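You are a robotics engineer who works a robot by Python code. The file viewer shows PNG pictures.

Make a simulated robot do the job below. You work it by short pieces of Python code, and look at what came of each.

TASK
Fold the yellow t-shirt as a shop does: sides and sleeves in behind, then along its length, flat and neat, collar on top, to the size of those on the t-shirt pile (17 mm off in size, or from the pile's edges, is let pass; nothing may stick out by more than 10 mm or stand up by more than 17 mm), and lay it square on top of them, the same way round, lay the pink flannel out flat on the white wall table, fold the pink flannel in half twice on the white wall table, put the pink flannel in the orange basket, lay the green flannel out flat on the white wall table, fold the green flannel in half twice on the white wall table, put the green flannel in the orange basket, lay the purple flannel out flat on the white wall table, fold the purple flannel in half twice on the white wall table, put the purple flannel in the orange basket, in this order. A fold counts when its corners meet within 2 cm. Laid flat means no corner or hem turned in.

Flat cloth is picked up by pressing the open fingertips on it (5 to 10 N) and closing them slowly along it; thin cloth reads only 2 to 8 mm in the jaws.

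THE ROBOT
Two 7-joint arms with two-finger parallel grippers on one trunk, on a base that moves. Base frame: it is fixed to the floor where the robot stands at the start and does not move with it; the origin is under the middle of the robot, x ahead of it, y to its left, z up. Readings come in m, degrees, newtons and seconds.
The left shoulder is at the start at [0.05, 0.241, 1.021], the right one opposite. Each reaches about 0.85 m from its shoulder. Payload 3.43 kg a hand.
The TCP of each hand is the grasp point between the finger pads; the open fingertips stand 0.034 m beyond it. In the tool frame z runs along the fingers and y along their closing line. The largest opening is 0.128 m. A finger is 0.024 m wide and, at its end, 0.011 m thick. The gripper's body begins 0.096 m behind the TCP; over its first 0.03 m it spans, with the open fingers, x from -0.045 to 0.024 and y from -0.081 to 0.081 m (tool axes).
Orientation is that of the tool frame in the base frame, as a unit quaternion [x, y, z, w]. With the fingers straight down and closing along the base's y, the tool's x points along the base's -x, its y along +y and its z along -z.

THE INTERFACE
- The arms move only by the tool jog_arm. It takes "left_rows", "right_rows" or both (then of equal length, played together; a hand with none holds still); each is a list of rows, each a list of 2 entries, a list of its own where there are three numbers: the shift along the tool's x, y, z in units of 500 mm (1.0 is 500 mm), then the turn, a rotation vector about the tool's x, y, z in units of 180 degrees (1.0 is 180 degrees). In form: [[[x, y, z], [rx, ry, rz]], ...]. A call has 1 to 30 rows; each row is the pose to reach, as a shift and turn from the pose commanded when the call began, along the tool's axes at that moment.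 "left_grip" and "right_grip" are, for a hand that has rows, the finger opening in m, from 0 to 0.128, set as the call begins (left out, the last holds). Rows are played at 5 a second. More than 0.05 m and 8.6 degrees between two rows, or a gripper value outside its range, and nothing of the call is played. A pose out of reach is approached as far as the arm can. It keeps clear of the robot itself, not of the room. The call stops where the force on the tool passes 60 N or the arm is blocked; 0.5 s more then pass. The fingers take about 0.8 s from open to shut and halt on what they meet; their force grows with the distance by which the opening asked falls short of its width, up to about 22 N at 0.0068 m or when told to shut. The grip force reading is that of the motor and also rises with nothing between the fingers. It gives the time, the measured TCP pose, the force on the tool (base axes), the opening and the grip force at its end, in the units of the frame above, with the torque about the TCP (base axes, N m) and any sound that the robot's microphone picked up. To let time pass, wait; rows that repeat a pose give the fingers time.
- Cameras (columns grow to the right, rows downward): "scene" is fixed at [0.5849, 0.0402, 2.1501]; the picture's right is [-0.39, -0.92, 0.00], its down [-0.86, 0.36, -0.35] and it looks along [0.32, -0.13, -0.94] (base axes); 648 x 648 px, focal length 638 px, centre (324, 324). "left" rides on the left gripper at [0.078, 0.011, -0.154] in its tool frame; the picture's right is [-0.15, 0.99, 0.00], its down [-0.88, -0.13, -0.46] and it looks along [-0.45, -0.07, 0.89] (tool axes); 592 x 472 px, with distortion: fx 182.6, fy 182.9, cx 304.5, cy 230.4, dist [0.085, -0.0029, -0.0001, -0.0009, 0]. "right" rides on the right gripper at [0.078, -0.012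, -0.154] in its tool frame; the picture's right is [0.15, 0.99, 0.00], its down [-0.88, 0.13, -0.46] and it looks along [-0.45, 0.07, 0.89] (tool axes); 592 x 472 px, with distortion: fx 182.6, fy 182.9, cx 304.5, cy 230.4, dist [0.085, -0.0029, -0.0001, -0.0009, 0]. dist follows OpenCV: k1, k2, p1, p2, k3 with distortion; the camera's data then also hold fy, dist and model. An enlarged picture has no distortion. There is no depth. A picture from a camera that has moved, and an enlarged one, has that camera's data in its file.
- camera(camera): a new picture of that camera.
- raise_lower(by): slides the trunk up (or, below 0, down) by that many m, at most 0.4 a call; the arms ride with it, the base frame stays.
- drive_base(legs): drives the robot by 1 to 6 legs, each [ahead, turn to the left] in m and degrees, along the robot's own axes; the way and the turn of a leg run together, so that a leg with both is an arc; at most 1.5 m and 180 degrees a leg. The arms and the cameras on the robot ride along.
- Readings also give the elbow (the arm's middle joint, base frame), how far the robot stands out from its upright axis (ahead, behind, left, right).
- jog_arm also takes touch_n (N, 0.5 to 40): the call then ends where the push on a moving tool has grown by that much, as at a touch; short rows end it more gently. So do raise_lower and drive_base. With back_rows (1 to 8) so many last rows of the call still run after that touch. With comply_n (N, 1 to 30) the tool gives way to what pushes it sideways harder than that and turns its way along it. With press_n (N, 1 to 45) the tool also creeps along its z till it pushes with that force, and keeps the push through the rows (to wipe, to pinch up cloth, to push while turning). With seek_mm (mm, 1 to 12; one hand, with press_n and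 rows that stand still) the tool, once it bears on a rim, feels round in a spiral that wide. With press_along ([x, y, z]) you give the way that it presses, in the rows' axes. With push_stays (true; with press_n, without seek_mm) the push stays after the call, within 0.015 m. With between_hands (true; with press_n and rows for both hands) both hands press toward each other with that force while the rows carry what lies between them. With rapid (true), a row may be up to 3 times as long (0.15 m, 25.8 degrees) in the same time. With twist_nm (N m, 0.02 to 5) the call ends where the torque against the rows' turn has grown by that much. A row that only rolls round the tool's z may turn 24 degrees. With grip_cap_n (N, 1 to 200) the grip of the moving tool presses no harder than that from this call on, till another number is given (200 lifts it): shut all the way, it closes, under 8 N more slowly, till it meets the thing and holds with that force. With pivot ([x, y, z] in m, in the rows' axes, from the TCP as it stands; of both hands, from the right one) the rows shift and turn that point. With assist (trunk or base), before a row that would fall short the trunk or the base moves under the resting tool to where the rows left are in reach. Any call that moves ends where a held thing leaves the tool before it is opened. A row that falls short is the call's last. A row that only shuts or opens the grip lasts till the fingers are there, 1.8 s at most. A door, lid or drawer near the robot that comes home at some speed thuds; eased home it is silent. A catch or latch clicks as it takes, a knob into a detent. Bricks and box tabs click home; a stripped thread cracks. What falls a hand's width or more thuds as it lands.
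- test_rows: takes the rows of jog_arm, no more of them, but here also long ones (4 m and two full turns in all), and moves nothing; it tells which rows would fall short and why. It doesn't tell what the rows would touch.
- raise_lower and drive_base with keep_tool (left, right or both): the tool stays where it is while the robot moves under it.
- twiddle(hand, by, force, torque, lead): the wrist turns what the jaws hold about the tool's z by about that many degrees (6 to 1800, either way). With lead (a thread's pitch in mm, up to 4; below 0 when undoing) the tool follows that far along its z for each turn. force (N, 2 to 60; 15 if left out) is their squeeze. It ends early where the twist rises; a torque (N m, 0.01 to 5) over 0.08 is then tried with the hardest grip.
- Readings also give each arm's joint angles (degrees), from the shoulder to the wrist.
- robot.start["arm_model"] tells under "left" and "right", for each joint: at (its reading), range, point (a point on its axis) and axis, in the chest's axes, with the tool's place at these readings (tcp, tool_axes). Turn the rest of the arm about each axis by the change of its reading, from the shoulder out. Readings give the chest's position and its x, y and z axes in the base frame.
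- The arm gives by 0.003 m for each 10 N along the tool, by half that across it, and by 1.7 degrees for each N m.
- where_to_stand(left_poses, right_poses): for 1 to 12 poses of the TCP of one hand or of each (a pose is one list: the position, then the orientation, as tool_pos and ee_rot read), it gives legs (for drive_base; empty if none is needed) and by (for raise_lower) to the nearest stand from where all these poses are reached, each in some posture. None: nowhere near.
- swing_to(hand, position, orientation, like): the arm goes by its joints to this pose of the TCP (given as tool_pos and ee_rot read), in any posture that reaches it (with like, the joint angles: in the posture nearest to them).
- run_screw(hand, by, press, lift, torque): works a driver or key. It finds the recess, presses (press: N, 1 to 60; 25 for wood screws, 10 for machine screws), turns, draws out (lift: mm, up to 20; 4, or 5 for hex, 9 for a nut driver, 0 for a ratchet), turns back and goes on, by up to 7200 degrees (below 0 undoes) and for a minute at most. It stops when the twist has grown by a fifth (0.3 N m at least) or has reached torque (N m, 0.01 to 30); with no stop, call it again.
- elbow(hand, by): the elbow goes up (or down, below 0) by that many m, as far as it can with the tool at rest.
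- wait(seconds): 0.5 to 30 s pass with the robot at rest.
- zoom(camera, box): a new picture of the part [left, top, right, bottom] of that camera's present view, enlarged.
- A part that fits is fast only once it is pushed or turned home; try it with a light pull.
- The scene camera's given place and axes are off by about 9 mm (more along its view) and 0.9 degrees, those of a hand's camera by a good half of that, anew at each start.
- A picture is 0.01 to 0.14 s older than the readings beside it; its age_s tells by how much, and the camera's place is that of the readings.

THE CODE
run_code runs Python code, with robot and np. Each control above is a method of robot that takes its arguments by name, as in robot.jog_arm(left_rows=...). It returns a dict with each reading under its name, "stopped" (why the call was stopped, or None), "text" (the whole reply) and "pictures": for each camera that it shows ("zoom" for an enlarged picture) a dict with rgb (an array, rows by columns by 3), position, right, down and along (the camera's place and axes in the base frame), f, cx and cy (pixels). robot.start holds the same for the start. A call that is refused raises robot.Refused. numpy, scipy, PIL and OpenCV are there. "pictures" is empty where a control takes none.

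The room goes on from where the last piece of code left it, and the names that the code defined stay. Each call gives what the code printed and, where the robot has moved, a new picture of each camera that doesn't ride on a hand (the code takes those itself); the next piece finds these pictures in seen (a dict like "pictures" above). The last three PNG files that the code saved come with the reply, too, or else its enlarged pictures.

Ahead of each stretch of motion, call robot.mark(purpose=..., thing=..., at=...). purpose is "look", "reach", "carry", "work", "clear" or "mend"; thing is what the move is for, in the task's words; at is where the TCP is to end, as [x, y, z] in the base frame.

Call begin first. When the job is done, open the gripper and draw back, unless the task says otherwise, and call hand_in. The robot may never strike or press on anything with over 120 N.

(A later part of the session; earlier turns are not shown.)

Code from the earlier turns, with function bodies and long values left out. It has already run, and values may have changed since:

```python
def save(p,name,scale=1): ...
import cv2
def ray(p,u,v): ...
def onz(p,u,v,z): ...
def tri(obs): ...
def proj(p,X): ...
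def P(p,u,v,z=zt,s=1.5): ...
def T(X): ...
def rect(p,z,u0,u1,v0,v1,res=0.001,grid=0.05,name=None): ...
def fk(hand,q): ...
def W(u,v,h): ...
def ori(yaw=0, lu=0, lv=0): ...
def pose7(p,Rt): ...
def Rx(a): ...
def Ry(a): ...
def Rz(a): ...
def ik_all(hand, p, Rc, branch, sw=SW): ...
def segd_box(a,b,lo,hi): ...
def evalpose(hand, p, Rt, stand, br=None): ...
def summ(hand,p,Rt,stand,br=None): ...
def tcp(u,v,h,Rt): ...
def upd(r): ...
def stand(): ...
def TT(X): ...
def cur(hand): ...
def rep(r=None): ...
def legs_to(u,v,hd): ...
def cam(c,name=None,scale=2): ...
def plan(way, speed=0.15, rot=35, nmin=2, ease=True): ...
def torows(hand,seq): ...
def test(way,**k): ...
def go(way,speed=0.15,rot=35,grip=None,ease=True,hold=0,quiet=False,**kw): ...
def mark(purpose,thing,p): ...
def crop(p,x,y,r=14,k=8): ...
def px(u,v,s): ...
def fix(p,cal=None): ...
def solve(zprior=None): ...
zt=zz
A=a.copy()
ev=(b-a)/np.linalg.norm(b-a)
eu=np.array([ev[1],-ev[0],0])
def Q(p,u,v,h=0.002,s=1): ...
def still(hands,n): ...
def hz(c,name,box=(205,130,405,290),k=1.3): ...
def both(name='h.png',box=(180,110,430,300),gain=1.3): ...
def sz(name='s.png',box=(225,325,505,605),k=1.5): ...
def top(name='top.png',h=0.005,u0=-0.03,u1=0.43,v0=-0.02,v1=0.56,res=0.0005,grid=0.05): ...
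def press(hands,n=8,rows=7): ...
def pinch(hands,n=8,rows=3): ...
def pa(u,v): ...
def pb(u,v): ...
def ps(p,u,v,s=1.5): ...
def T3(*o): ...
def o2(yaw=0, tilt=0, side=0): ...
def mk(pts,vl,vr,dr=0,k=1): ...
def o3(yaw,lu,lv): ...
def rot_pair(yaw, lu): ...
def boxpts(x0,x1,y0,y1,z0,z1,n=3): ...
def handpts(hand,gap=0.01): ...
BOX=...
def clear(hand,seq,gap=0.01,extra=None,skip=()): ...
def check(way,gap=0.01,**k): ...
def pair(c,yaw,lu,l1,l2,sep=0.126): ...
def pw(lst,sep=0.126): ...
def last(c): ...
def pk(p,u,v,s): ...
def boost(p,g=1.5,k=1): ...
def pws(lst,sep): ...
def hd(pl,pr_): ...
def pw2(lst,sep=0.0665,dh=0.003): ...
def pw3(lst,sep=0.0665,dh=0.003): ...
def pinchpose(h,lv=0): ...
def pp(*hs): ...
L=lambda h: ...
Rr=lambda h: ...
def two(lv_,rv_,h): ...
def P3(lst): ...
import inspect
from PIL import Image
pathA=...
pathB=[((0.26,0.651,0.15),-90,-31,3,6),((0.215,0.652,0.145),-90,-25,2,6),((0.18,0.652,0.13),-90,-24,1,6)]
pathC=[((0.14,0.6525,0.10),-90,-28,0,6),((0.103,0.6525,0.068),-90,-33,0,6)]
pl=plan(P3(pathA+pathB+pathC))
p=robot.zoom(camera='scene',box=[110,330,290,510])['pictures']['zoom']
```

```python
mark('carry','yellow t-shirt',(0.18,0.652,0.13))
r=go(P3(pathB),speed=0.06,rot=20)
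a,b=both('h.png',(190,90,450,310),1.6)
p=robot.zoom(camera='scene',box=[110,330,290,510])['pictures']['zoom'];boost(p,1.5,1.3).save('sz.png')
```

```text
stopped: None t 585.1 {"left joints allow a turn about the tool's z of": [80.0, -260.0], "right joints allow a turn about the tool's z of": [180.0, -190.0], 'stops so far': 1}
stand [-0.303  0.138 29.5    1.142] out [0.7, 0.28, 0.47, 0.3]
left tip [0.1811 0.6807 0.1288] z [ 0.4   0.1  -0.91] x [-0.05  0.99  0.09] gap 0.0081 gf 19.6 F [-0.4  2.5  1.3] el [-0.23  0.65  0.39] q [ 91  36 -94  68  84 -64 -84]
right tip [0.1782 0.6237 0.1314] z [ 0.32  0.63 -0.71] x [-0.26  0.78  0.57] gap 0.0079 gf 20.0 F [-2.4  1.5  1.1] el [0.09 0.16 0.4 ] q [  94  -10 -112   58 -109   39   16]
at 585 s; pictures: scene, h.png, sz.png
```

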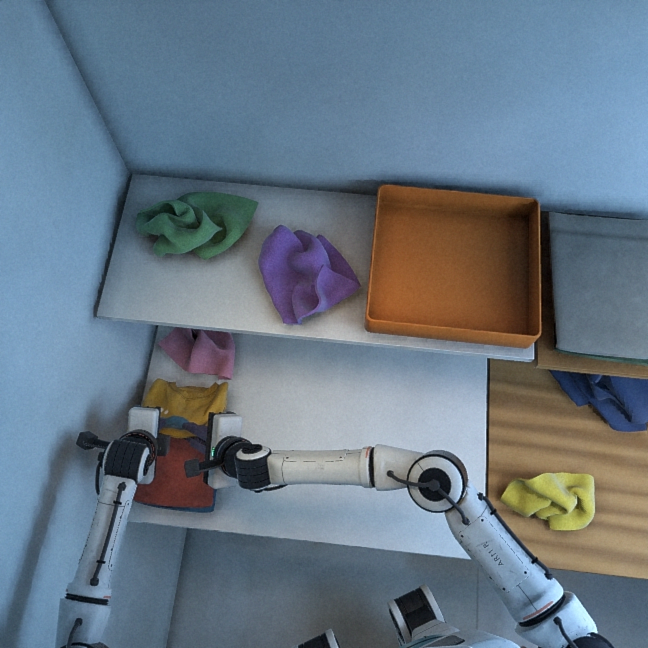

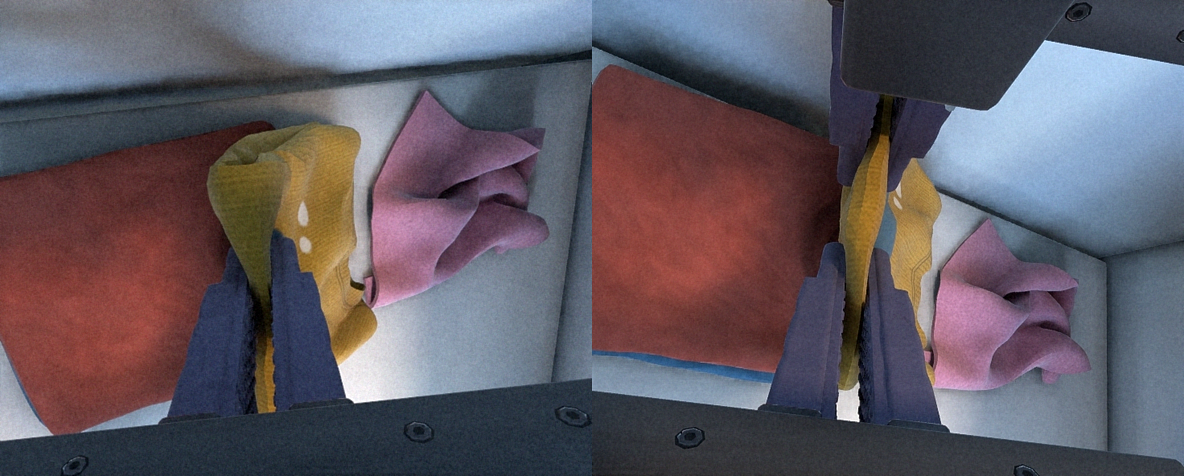

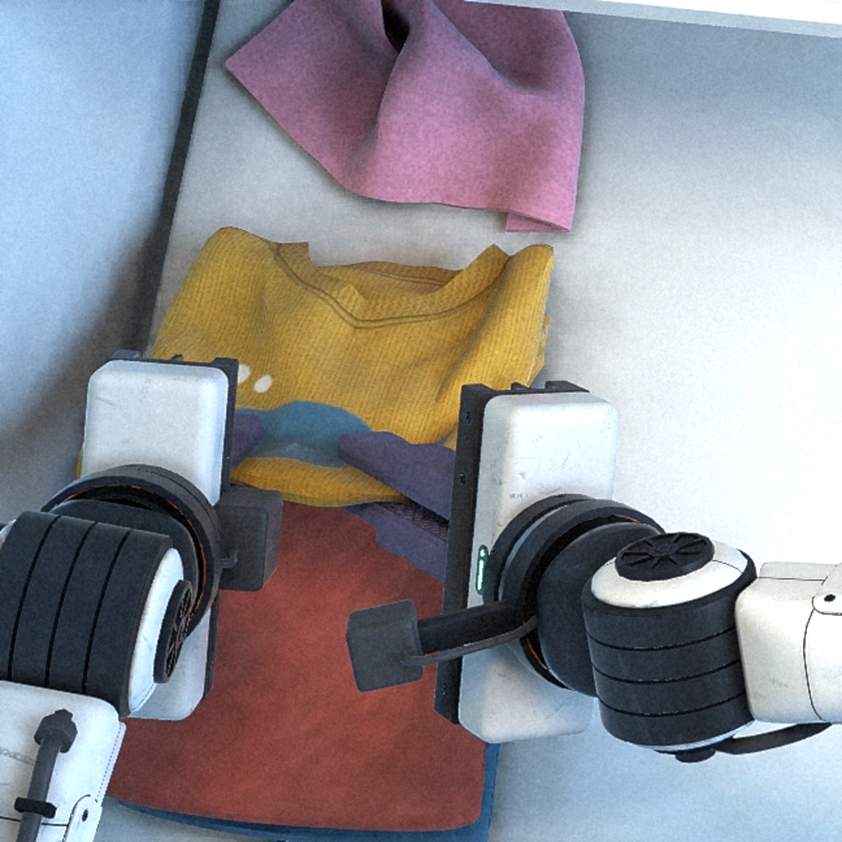

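```python
p,raw=top('top.png',0.04,-0.02,0.40,0.5,0.82,res=0.0004)
```

```text
at 585 s; pictures: top.png
```

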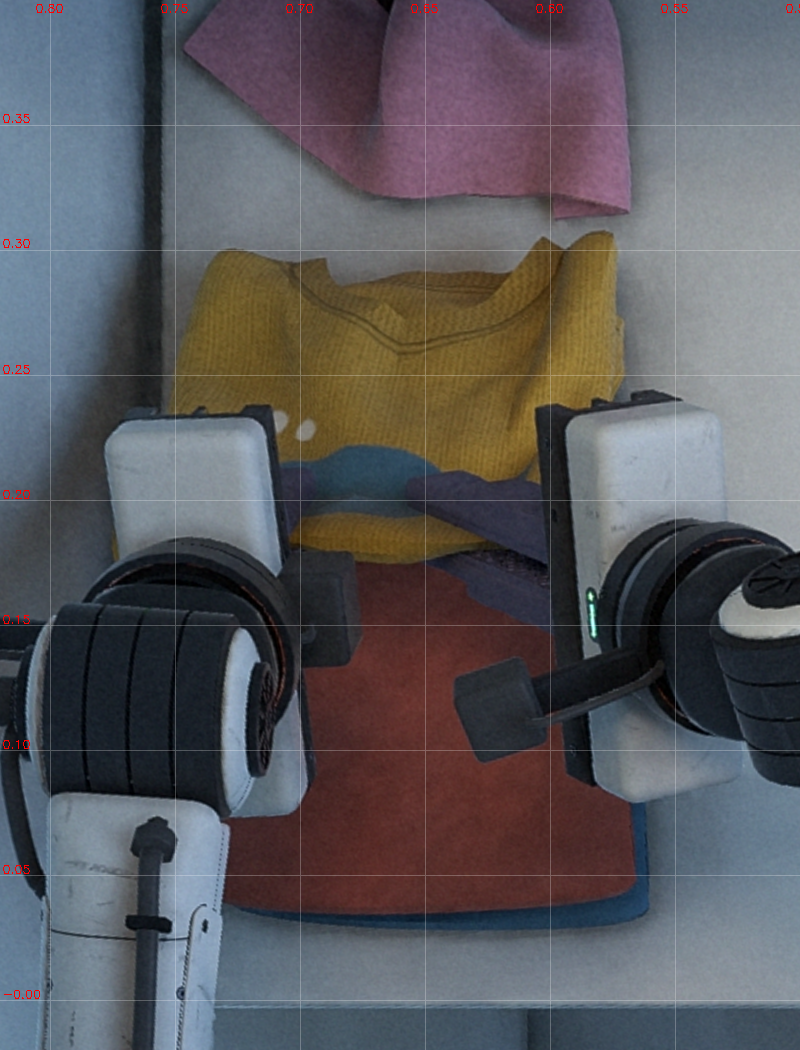

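```python
pathC=[((0.14,0.6515,0.10),-90,-28,0,6),((0.106,0.6515,0.07),-90,-33,0,6)]
print(check(P3(pathC)))
mark('carry','yellow t-shirt',(0.106,0.652,0.07))
r=go(P3(pathC),speed=0.05,rot=20)
a,b=both('h.png',(190,90,450,310),1.6)
p,raw=top('top.png',0.045,-0.02,0.36,0.5,0.82,res=0.0004)
```

```text
left {'wall': (0.014, 'cam', 1)}
right {}
hands 0.03 0 of 6
6 rows; every row is in reach
True
stopped: None t 588.3 {"left joints allow a turn about the tool's z of": [100.0, -250.0], "right joints allow a turn about the tool's z of": [160.0, -20.0], 'stops so far': 1}
stand [-0.303  0.138 29.5    1.144] out [0.64, 0.28, 0.55, 0.3]
left tip [0.1073 0.6807 0.0681] z [ 0.54  0.1  -0.84] x [-0.06  0.99  0.09] gap 0.0081 gf 19.9 F [1.5 1.5 1.2] el [-0.33  0.68  0.36] q [ 84  56 -98  94  70 -46 -71]
right tip [0.1047 0.6228 0.0724] z [ 0.42  0.63 -0.65] x [-0.34  0.78  0.53] gap 0.0079 gf 20.2 F [-2.2  2.2  1.6] el [0.07 0.19 0.37] q [  88  -16 -116   66 -136   47   41]
at 588 s; pictures: scene, h.png, top.png
```

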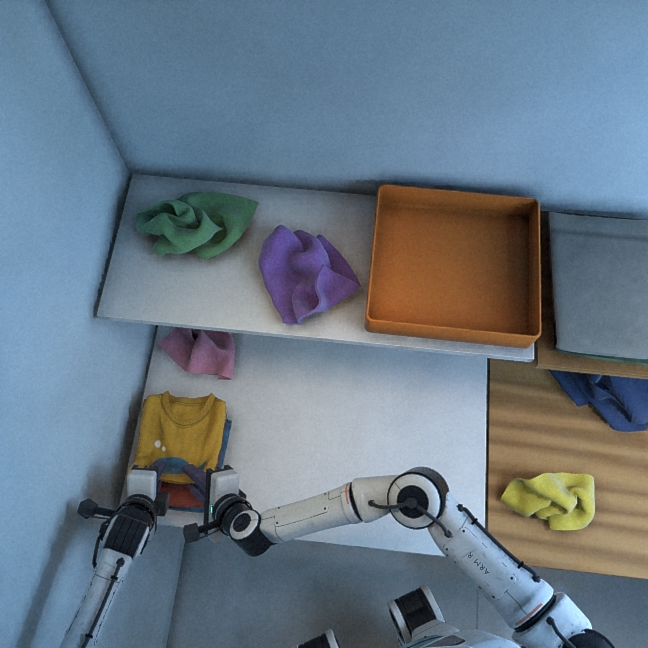

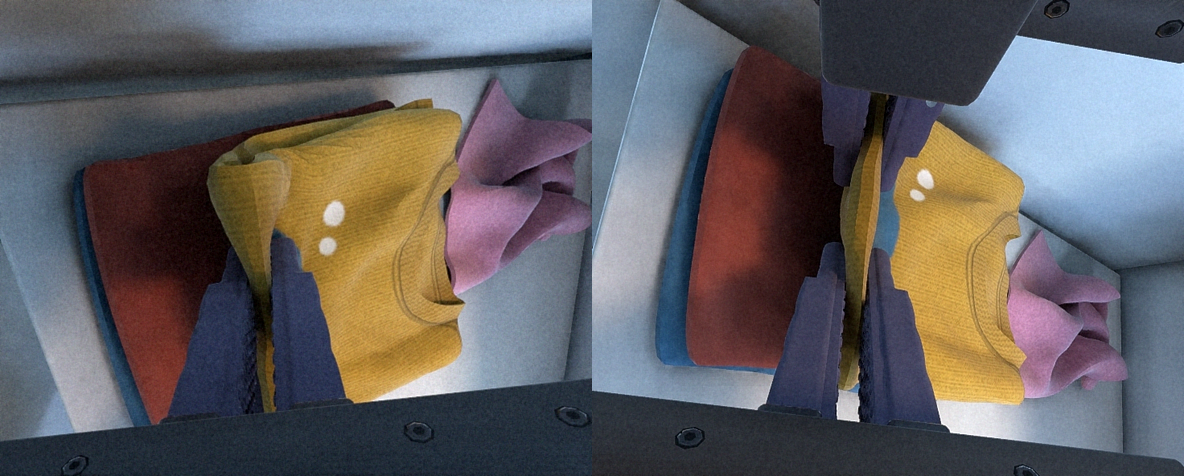

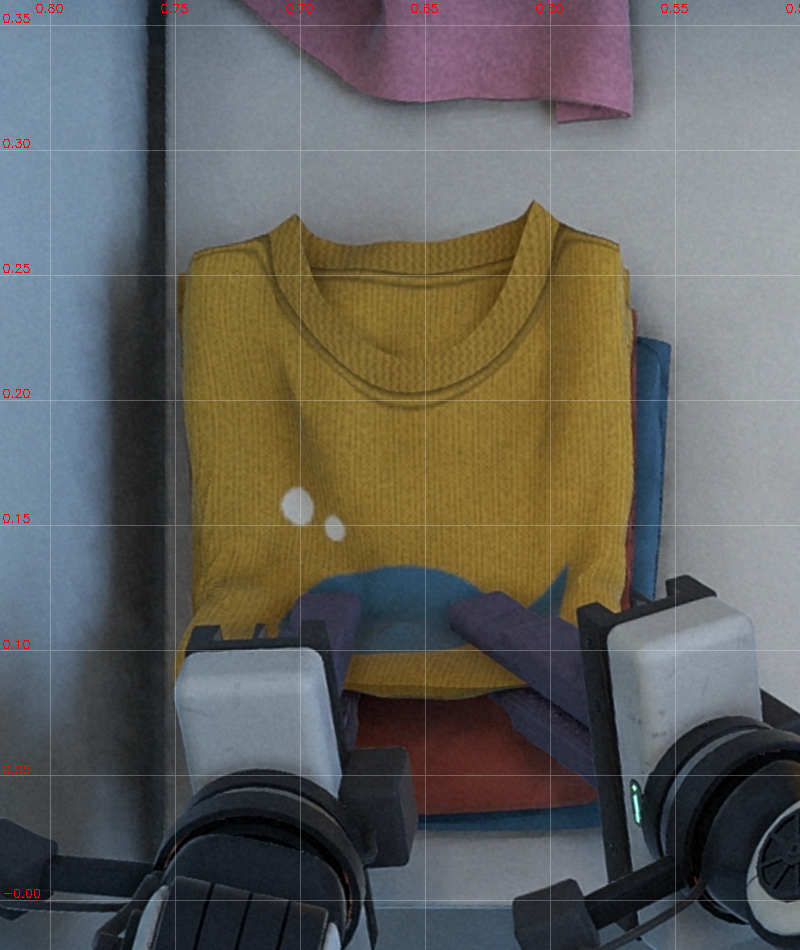

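```python
ps=dict(p);ps['who']='scene'
C=TT(fix(ps)['position']);print('scene cam',C)
# ray through rectified point
def rayhit(u,v,h0,P0,n):
    X=np.array([u,v,h0]);d=X-C;t=((P0-C)@n)/(d@n);return C+t*d
pl_,Rl=cur('left');n=Rl[:,1];
for (u,v) in[(0.0815,0.66),(0.083,0.64)]:
    X=rayhit(u,v,0.045,pl_,n);print(X,(X-pl_)@Rl[:,2])
a=hz('left','l.png',(230,120,420,280),2);b=hz('right','r.png',(230,120,440,300),2)
print(a['rgb'].shape,b['rgb'].shape)
```

```text
scene cam [-0.0551  0.321   1.3953]
[0.0739 0.6412 0.1197] -0.0651714548564179
[0.0756 0.623  0.1171] -0.06394549285513422
(476, 592, 3) (476, 592, 3)
at 588 s; pictures: l.png, r.png
```

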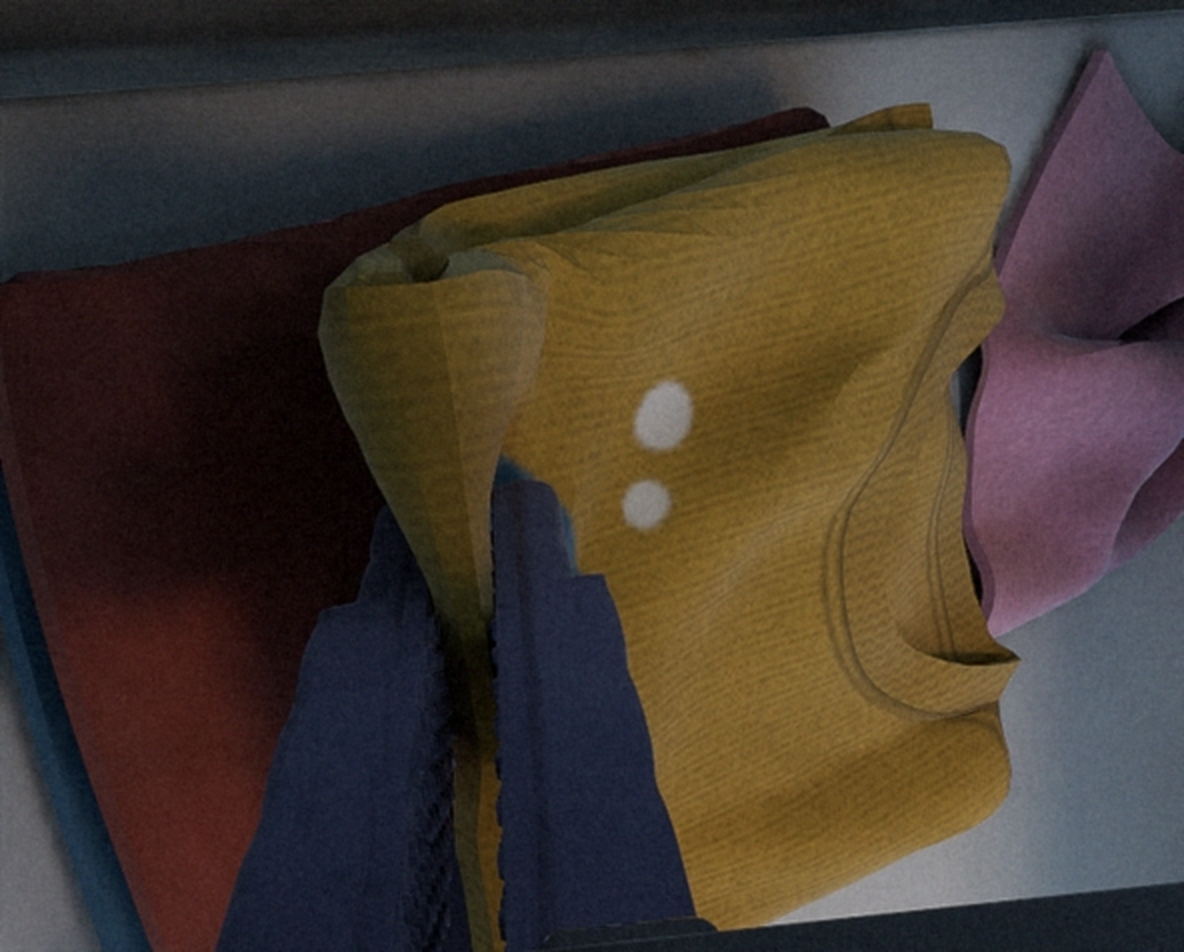

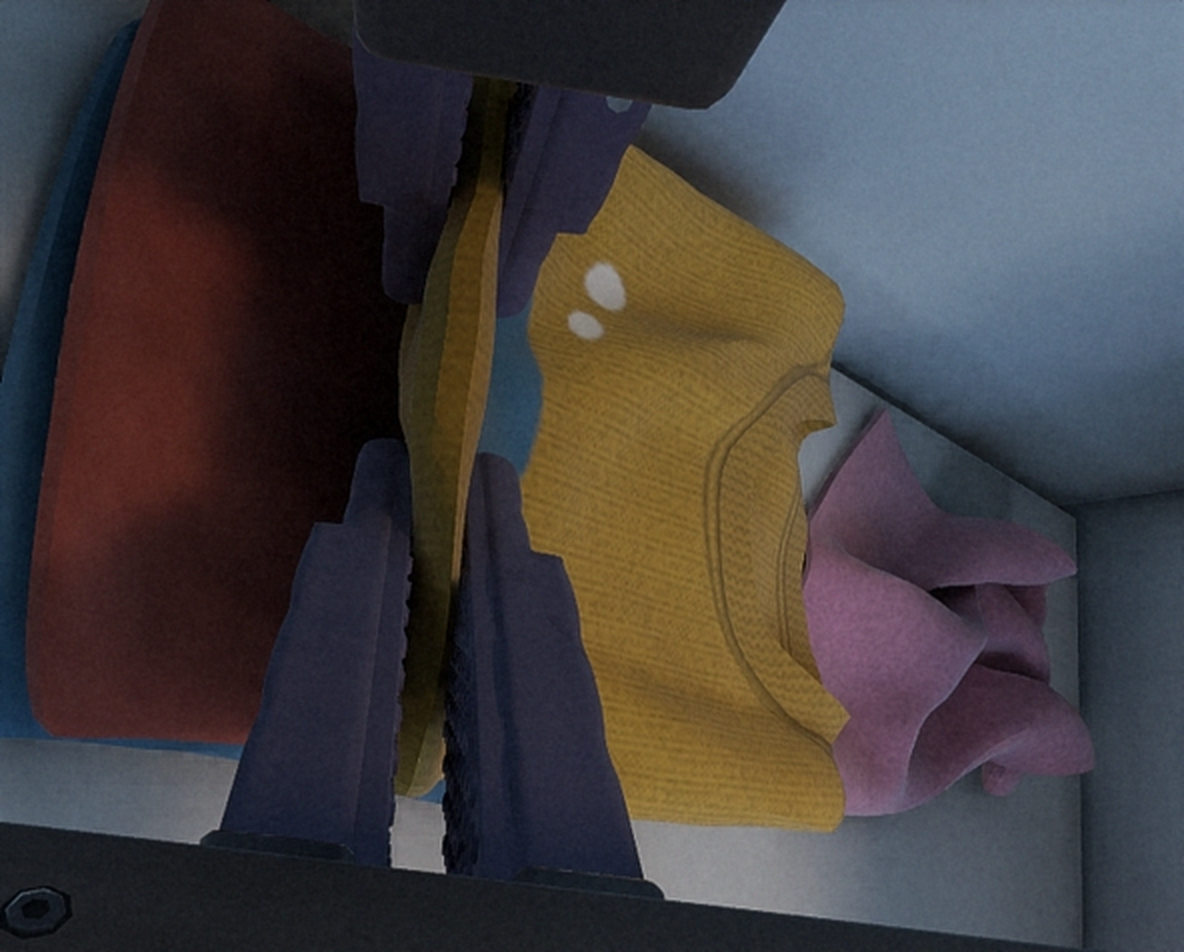

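```python
def scn(p,u,v,h0):
    q=proj(fix(p),np.array([W(u,v,h0)]))[0];return (fix(p),q[0],q[1])
def tp(x,y,u1=0.36,v1=0.82,res=0.0004): return (u1-y*res,v1-x*res)
print('R collar tip',T3(pk(a,1018,660,2),pk(b,850,715,2),scn(ps,*tp(534,200),0.045)))
print('L collar tip',T3(pk(b,835,428,2),scn(ps,*tp(296,213),0.045)))
print('dot big',T3(pk(a,664,415,2),pk(b,604,286,2),scn(ps,*tp(297,506),0.045)))
print('dot small',T3(pk(a,646,504,2),pk(b,586,325,2),scn(ps,*tp(335,528),0.045)))
print('R shoulder',T3(pk(b,842,822,2),scn(ps,*tp(619,245),0.045)))
print('L shoulder',T3(pk(a,1008,150,2),scn(ps,*tp(194,253),0.045)))
print('L hem corner',T3(pk(a,930,104,2),scn(ps,*tp(179,273),0.045)))
print('red corner L', Q(a,820,112,0.03,2), 'red near L',Q(a,5,285,0.04,2),'red near R',Q(b,40,730,0.04,2))
```

```text
R collar tip (array([0.2758, 0.6037, 0.0624]), [0.0009, 0.0013, 0.0009])
L collar tip (array([0.2717, 0.6983, 0.0575]), [0.0001, 0.0001])
dot big (array([0.1545, 0.6963, 0.0649]), [0.0004, 0.0005, 0.0006])
dot small (array([0.1456, 0.6807, 0.0684]), [0.0006, 0.0005, 0.001])
R shoulder (array([0.2556, 0.5694, 0.0738]), [0.0022, 0.0022])
L shoulder (array([0.2532, 0.7349, 0.0694]), [0.0001, 0.0001])
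L hem corner (array([0.2494, 0.7467, 0.0519]), [0.0004, 0.0004])
red corner L [0.2383 0.7494 0.03  ] red near L [0.0452 0.7378 0.04  ] red near R [0.0454 0.5683 0.04  ]
at 588 s; pictures: none, as the robot has not moved
```

```python
pD=[((0.0915,0.653,0.068),-90,-33,0,6)]
pE=[((0.084,0.653,0.078),-90,-32,0,6),((0.06,0.652,0.105),-90,-28,0,6),((0.035,0.648,0.135),-90,-22,0,6)]
print(check(P3(pD+pE),0.04))
```

```text
left {'wall': (0.013, 'cam', 1)}
right {}
hands 0.031 2 of 6
6 rows; every row is in reach
True
at 588 s; pictures: scene
```

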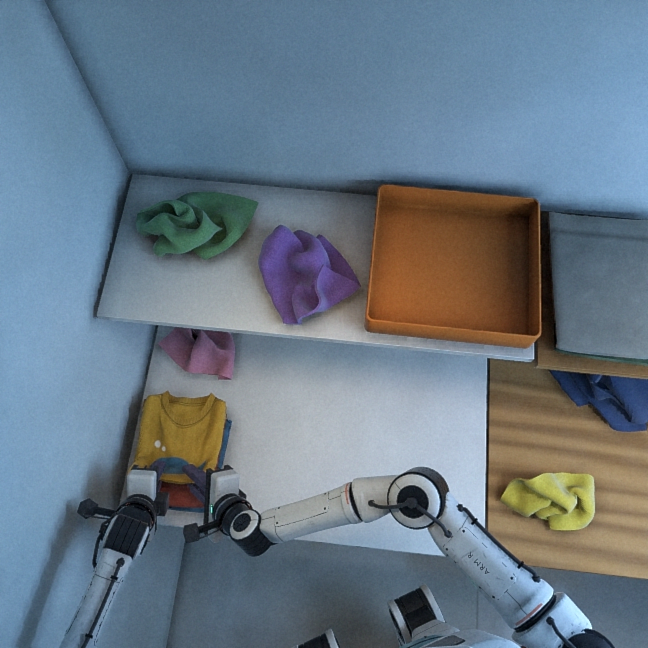

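```python
mark('carry','yellow t-shirt',(0.0915,0.653,0.068))
r=go(P3(pD),speed=0.03,rot=20)
p,raw=top('top.png',0.06,-0.02,0.36,0.5,0.82,res=0.0004)
```

```text
stopped: None t 589.7 {"left joints allow a turn about the tool's z of": [100.0, -250.0], "right joints allow a turn about the tool's z of": [160.0, 0.0], 'stops so far': 1}
stand [-0.303  0.138 29.5    1.144] out [0.62, 0.28, 0.56, 0.3]
left tip [0.0925 0.681  0.0659] z [ 0.54  0.1  -0.84] x [-0.06  0.99  0.09] gap 0.0081 gf 20.1 F [1.4 2.  0. ] el [-0.34  0.68  0.36] q [ 83  58 -98  96  69 -46 -71]
right tip [0.0902 0.624  0.0701] z [ 0.42  0.63 -0.65] x [-0.34  0.77  0.53] gap 0.0079 gf 20.2 F [-1.   0.9 -1.6] el [0.06 0.19 0.37] q [  88  -17 -117   67 -138   49   43]
at 590 s; pictures: scene, top.png
```

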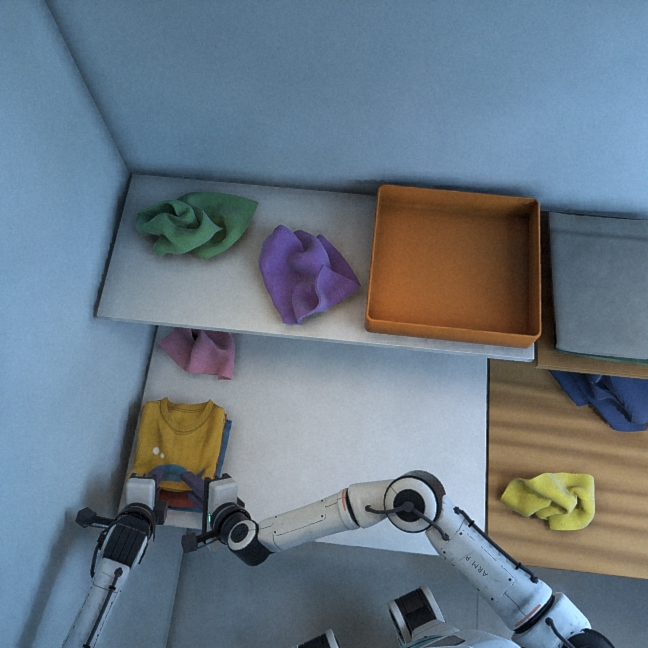

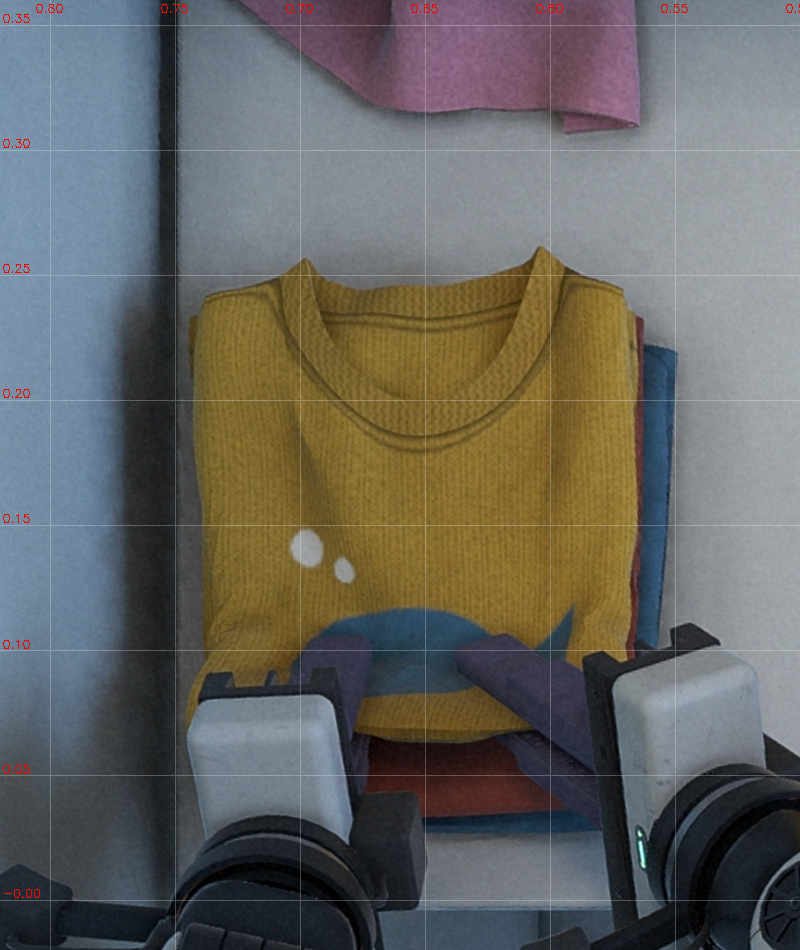

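```python
mark('clear','yellow t-shirt',(0.035,0.648,0.135))
pE=[((0.088,0.653,0.074),-90,-32,0,6),((0.062,0.652,0.103),-90,-28,0,6),((0.035,0.648,0.135),-90,-22,0,6)]
r=go(P3(pE),speed=[0.008,0.04,0.06],rot=20,grip={'left':0.036,'right':0.036})
a,b=both('h.png',(190,90,450,310),1.6)
p,raw=top('top.png',0.06,-0.02,0.36,0.5,0.82,res=0.0004)
```

```text
stopped: None t 593.2 {"left joints allow a turn about the tool's z of": [90.0, -250.0], "right joints allow a turn about the tool's z of": [160.0, -50.0], 'stops so far': 1}
stand [-0.303  0.138 29.5    1.144] out [0.59, 0.28, 0.57, 0.3]
left tip [0.0358 0.6771 0.1325] z [ 0.38  0.1  -0.92] x [-0.04  0.99  0.09] gap 0.0362 gf 0.1 F [0.2 3.2 0.8] el [-0.37  0.69  0.39] q [ 93  62 -95 102  80 -67 -76]
right tip [0.034  0.6196 0.1379] z [ 0.29  0.63 -0.72] x [-0.24  0.78  0.58] gap 0.0358 gf 0.1 F [-1.7  1.1  1.5] el [0.07 0.18 0.41] q [  95  -14 -106   75 -123   53   39]
at 593 s; pictures: scene, h.png, top.png
```

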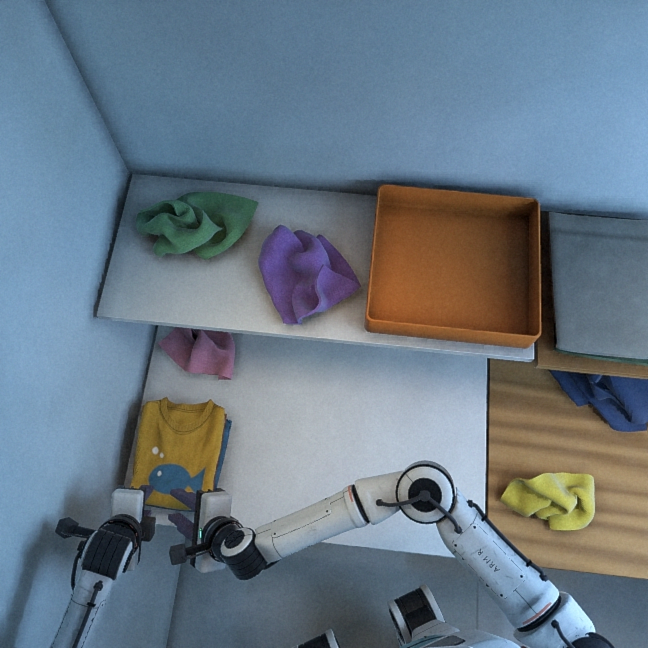

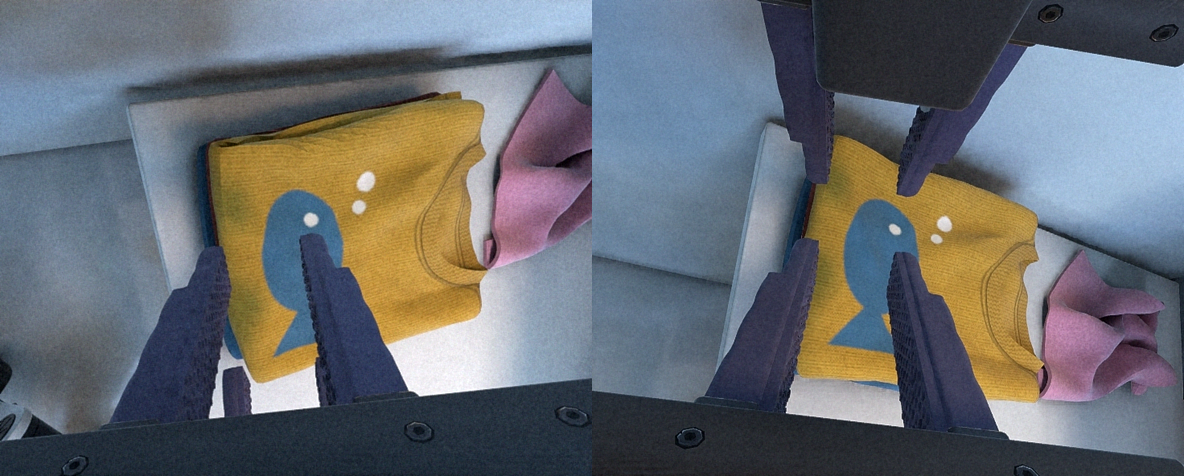

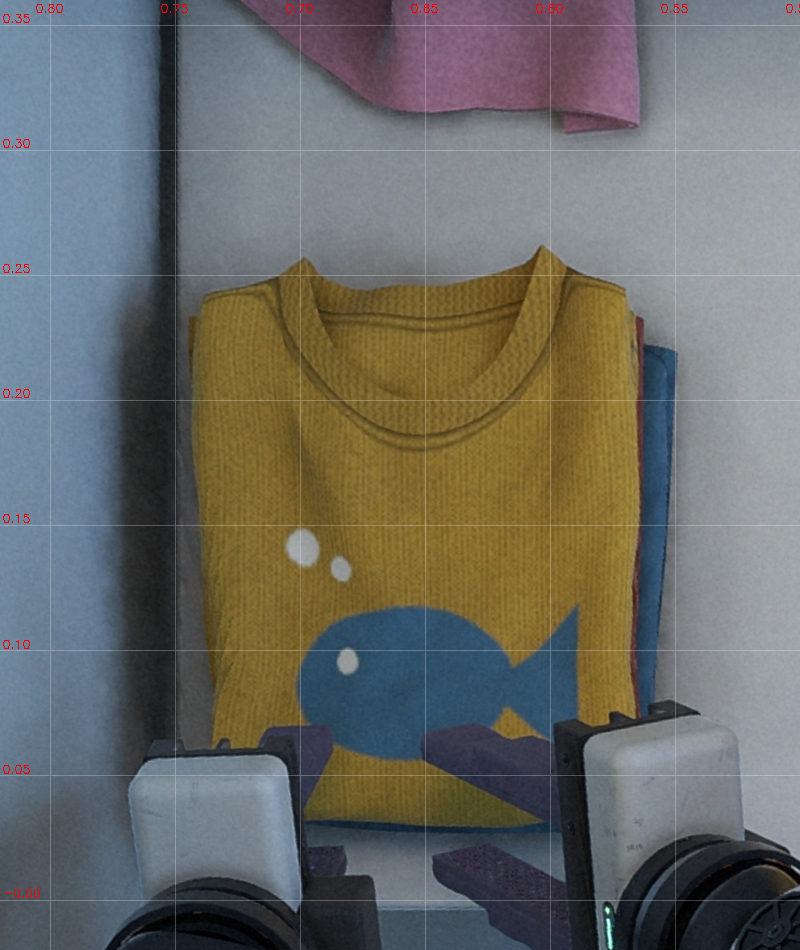

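```python
a=hz('left','l.png',(250,115,425,275),2);b=hz('right','r.png',(255,140,425,290),2)
ps=dict(p);ps['who']='scene'
from scipy.ndimage import gaussian_filter,uniform_filter
def sweep(pics,u0,u1,v0,v1,hs,res=0.001,win=15,hp=4):
    us=np.arange(u1,u0,-res);vs=np.arange(v1,v0,-res);V,U=np.meshgrid(vs,us);cost=[]
    G=[]
    for q in pics:
        g=np.log(np.asarray(q['rgb']).astype(np.float32).mean(2)+10);G.append((fix(q),g))
    for h in hs:
        X=(np.array([A[0],A[1],zt+h])+U[...,None]*eu+V[...,None]*ev).reshape(-1,3);ims=[]
        for q,g in G:
            pp=proj(q,X).reshape(U.shape+(2,)).astype(np.float32)
            im=cv2.remap(g,pp[...,0],pp[...,1],cv2.INTER_LINEAR);im=gaussian_filter(im,0.7)-gaussian_filter(im,hp);ims.append(im)
        c=0
        for i in range(len(ims)):
            for j in range(i):
                c=c+uniform_filter(ims[i]*ims[j],win)/np.sqrt(uniform_filter(ims[i]**2,win)*uniform_filter(ims[j]**2,win)+1e-12)
        cost.append(c)
    return us,vs,np.array(cost)
hs=np.arange(0.04,0.1,0.001)
us,vs,cs=sweep([a,b,ps],0.02,0.27,0.555,0.755,hs,win=21)
H=hs[cs.argmax(0)];Cc=cs.max(0)
np.set_printoptions(linewidth=220)
print('     ',np.round(vs[10::15],3))
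for i in range(10,len(us),15): print('%.3f'%us[i],' '.join('%3d(%d)'%(H[i,j]*1000,min(9,Cc[i,j]/3*10)) for j in range(10,len(vs),15)))
```

```text
[0.745 0.73  0.715 0.7   0.685 0.67  0.655 0.64  0.625 0.61  0.595 0.58  0.565]
0.260  78(2)  44(1)  60(7)  55(3)  49(6)  52(3)  53(4)  53(4)  56(3)  82(1)  61(2)  81(2)  70(2)
0.245  70(3)  83(1)  60(5)  58(3)  50(4)  53(5)  83(5)  55(5)  57(5)  61(3)  63(5)  65(2)  70(5)
0.230  67(4)  68(3)  63(6)  61(2)  59(3)  60(3)  82(4)  68(3)  68(3)  66(5)  64(6)  71(2)  71(3)
0.215  60(1)  55(1)  66(4)  67(7)  68(5)  65(3)  95(3)  59(3)  66(5)  65(5)  64(5)  72(1)  70(3)
0.200  81(2)  65(4)  70(3)  69(7)  71(7)  70(5)  69(3)  67(2)  67(6)  66(7)  63(7)  97(0)  70(1)
0.185  80(3)  67(7)  67(3)  71(7)  72(7)  69(6)  69(7)  70(6)  68(7)  66(4)  63(3)  82(2)  70(1)
0.170  80(3)  63(5)  66(3)  71(6)  73(5)  69(4)  69(6)  70(6)  71(2)  52(1)  63(3)  90(2)  69(1)
0.155  81(2)  68(2)  66(4)  65(8)  65(7)  71(3)  68(2)  65(0)  63(1)  56(1)  65(3)  70(3)  72(3)
0.140  81(1)  69(4)  67(6)  66(8)  68(8)  70(7)  68(1)  73(0)  58(2)  62(3)  65(2)  70(2)  71(1)
0.125  99(1)  69(3)  69(3)  66(8)  68(8)  70(7)  79(4)  99(2)  59(2)  61(1)  68(1)  85(0)  84(0)
0.110  99(1)  66(2)  84(2)  66(4)  68(8)  69(3)  40(0)  53(2)  53(2)  53(2)  74(2)  75(1)  43(3)
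0.095  88(2)  42(1)  59(1)  64(5)  66(8)  68(6)  66(1)  90(2)  99(1)  57(1)  49(3)  55(2)  43(2)
0.080  90(1)  70(2)  70(3)  64(5)  66(7)  68(4)  67(1)  58(0)  64(1)  65(3)  64(2)  64(1)  49(3)
0.065  71(2)  71(2)  46(0)  66(2)  68(5)  69(8)  69(4)  70(3)  66(4)  65(5)  64(4)  65(2)  51(2)
0.050  75(1)  73(2)  60(2)  58(1)  40(5)  69(7)  71(5)  70(2)  66(1)  66(3)  66(3)  82(1)  63(2)
0.035  66(0)  49(2)  40(1)  41(4)  53(7)  52(4)  61(0)  96(0)  97(1)  72(4)  49(1)  87(1)  88(0)
at 593 s; pictures: l.png, r.png
```

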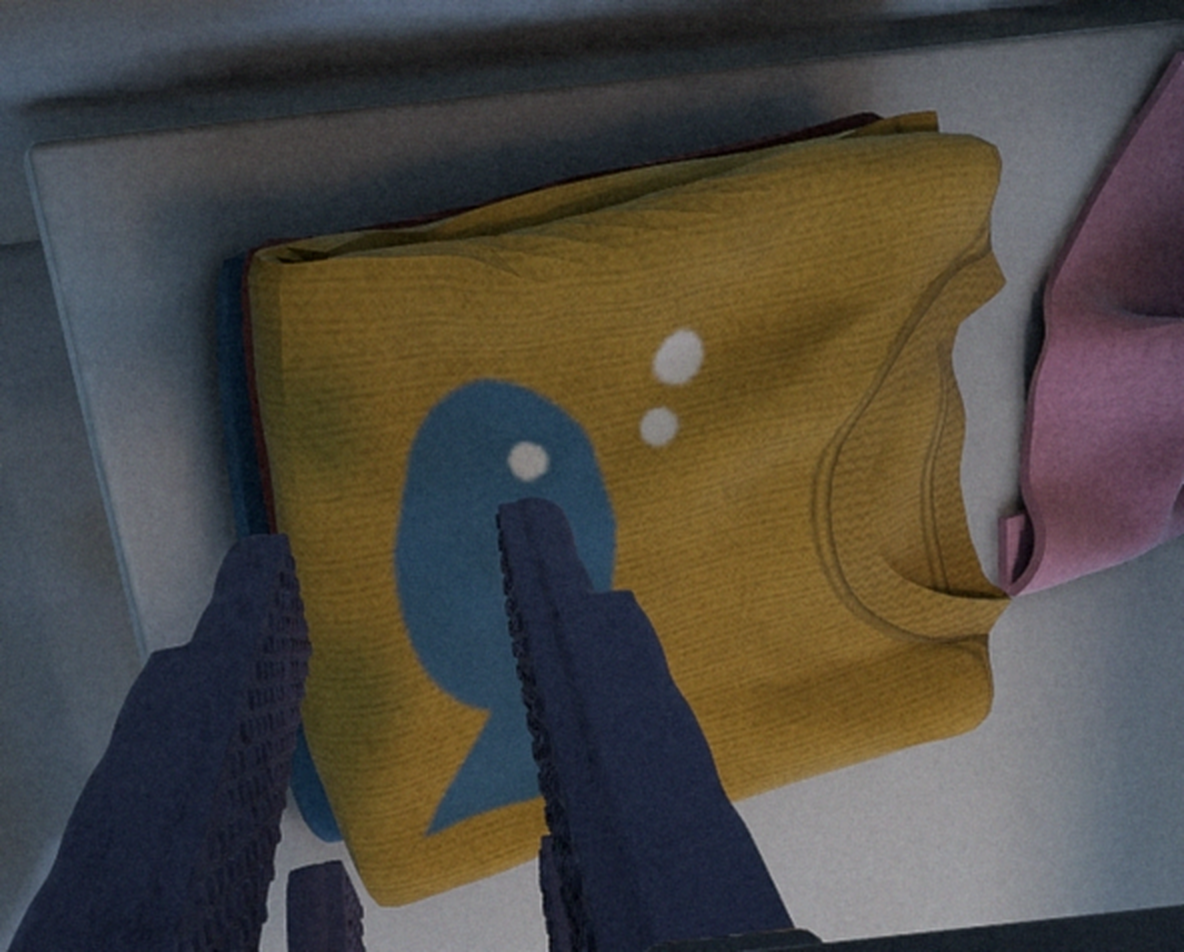

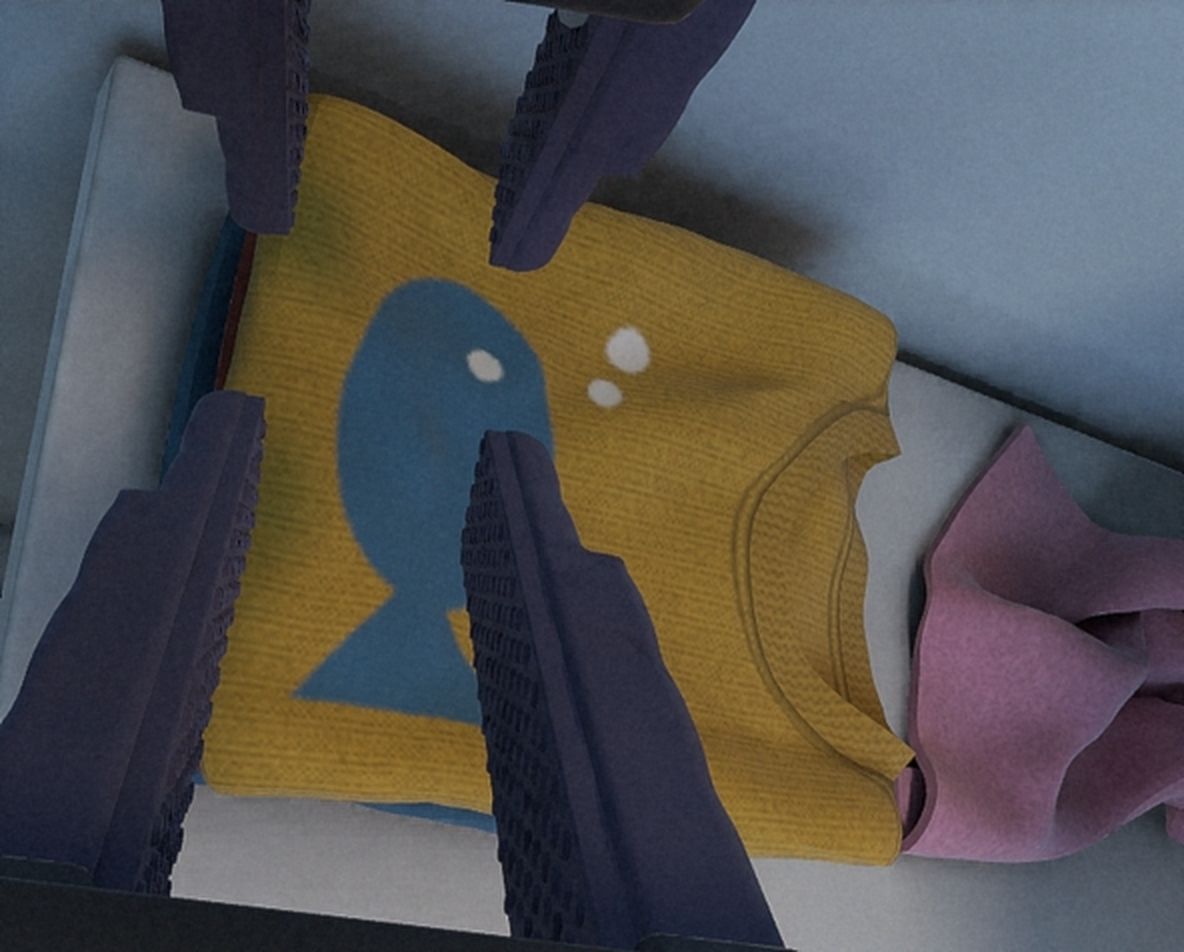

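```python
print('near L top',T3(pk(a,295,263,2),pk(b,322,95,2)),T3(pk(a,310,263,2),pk(b,330,96,2)),T3(pk(a,282,262,2),pk(b,312,95,2)))
print('near R',T3(pk(a,385,905,2),pk(b,214,792,2)),T3(pk(a,400,905,2),pk(b,230,794,2)))
print('fish tail',T3(pk(a,427,835,2),pk(b,294,695,2)))
print('R shoulder',T3(pk(a,990,715,2),pk(b,897,856,2)))
print('L shoulder',T3(pk(a,999,150,2),pk(b,894,325,2)))
print('L hem',Q(a,936,112,0.05,2),'red far L',Q(a,872,113,0.03,2), 'red near L',Q(a,250,252,0.042,2),'yellow near L',Q(a,248,270,0.06,2))
```

```text
near L top (array([0.0408, 0.7336, 0.0711]), [0.002, 0.002]) (array([0.043 , 0.7332, 0.0727]), [0.0026, 0.0026]) (array([0.0389, 0.7342, 0.0687]), [0.0018, 0.0018])
near R (array([0.0433, 0.5652, 0.0558]), [0.0001, 0.0001]) (array([0.0466, 0.5652, 0.058 ]), [0.0004, 0.0004])
fish tail (array([0.0548, 0.5889, 0.0669]), [0.0, 0.0])
R shoulder (array([0.2438, 0.5722, 0.0724]), [0.0003, 0.0003])
L shoulder (array([0.2387, 0.7356, 0.0695]), [0.0001, 0.0001])
L hem [0.2363 0.7477 0.05  ] red far L [0.2326 0.7507 0.03  ] red near L [0.0409 0.7373 0.042 ] yellow near L [0.0352 0.7334 0.06  ]
at 593 s; pictures: none, as the robot has not moved
```

```python
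a=hz('left',None,(385,90,485,220));b=hz('right',None,(385,190,485,300))
Image.fromarray(np.hstack([np.array(boost(a,1.8,1.5)),np.array(boost(b,1.8,1.5))])).save('h.png');print(a['rgb'].shape,b['rgb'].shape)
pp=sz(None,(145,300,255,410));boost(pp,1.6,1.5).save('sp.png')
pg=sz(None,(125,130,375,380));boost(pg,1.4,2).save('sg.png')
```

```text
(476, 592, 3) (476, 592, 3)
at 593 s; pictures: h.png, sp.png, sg.png
```

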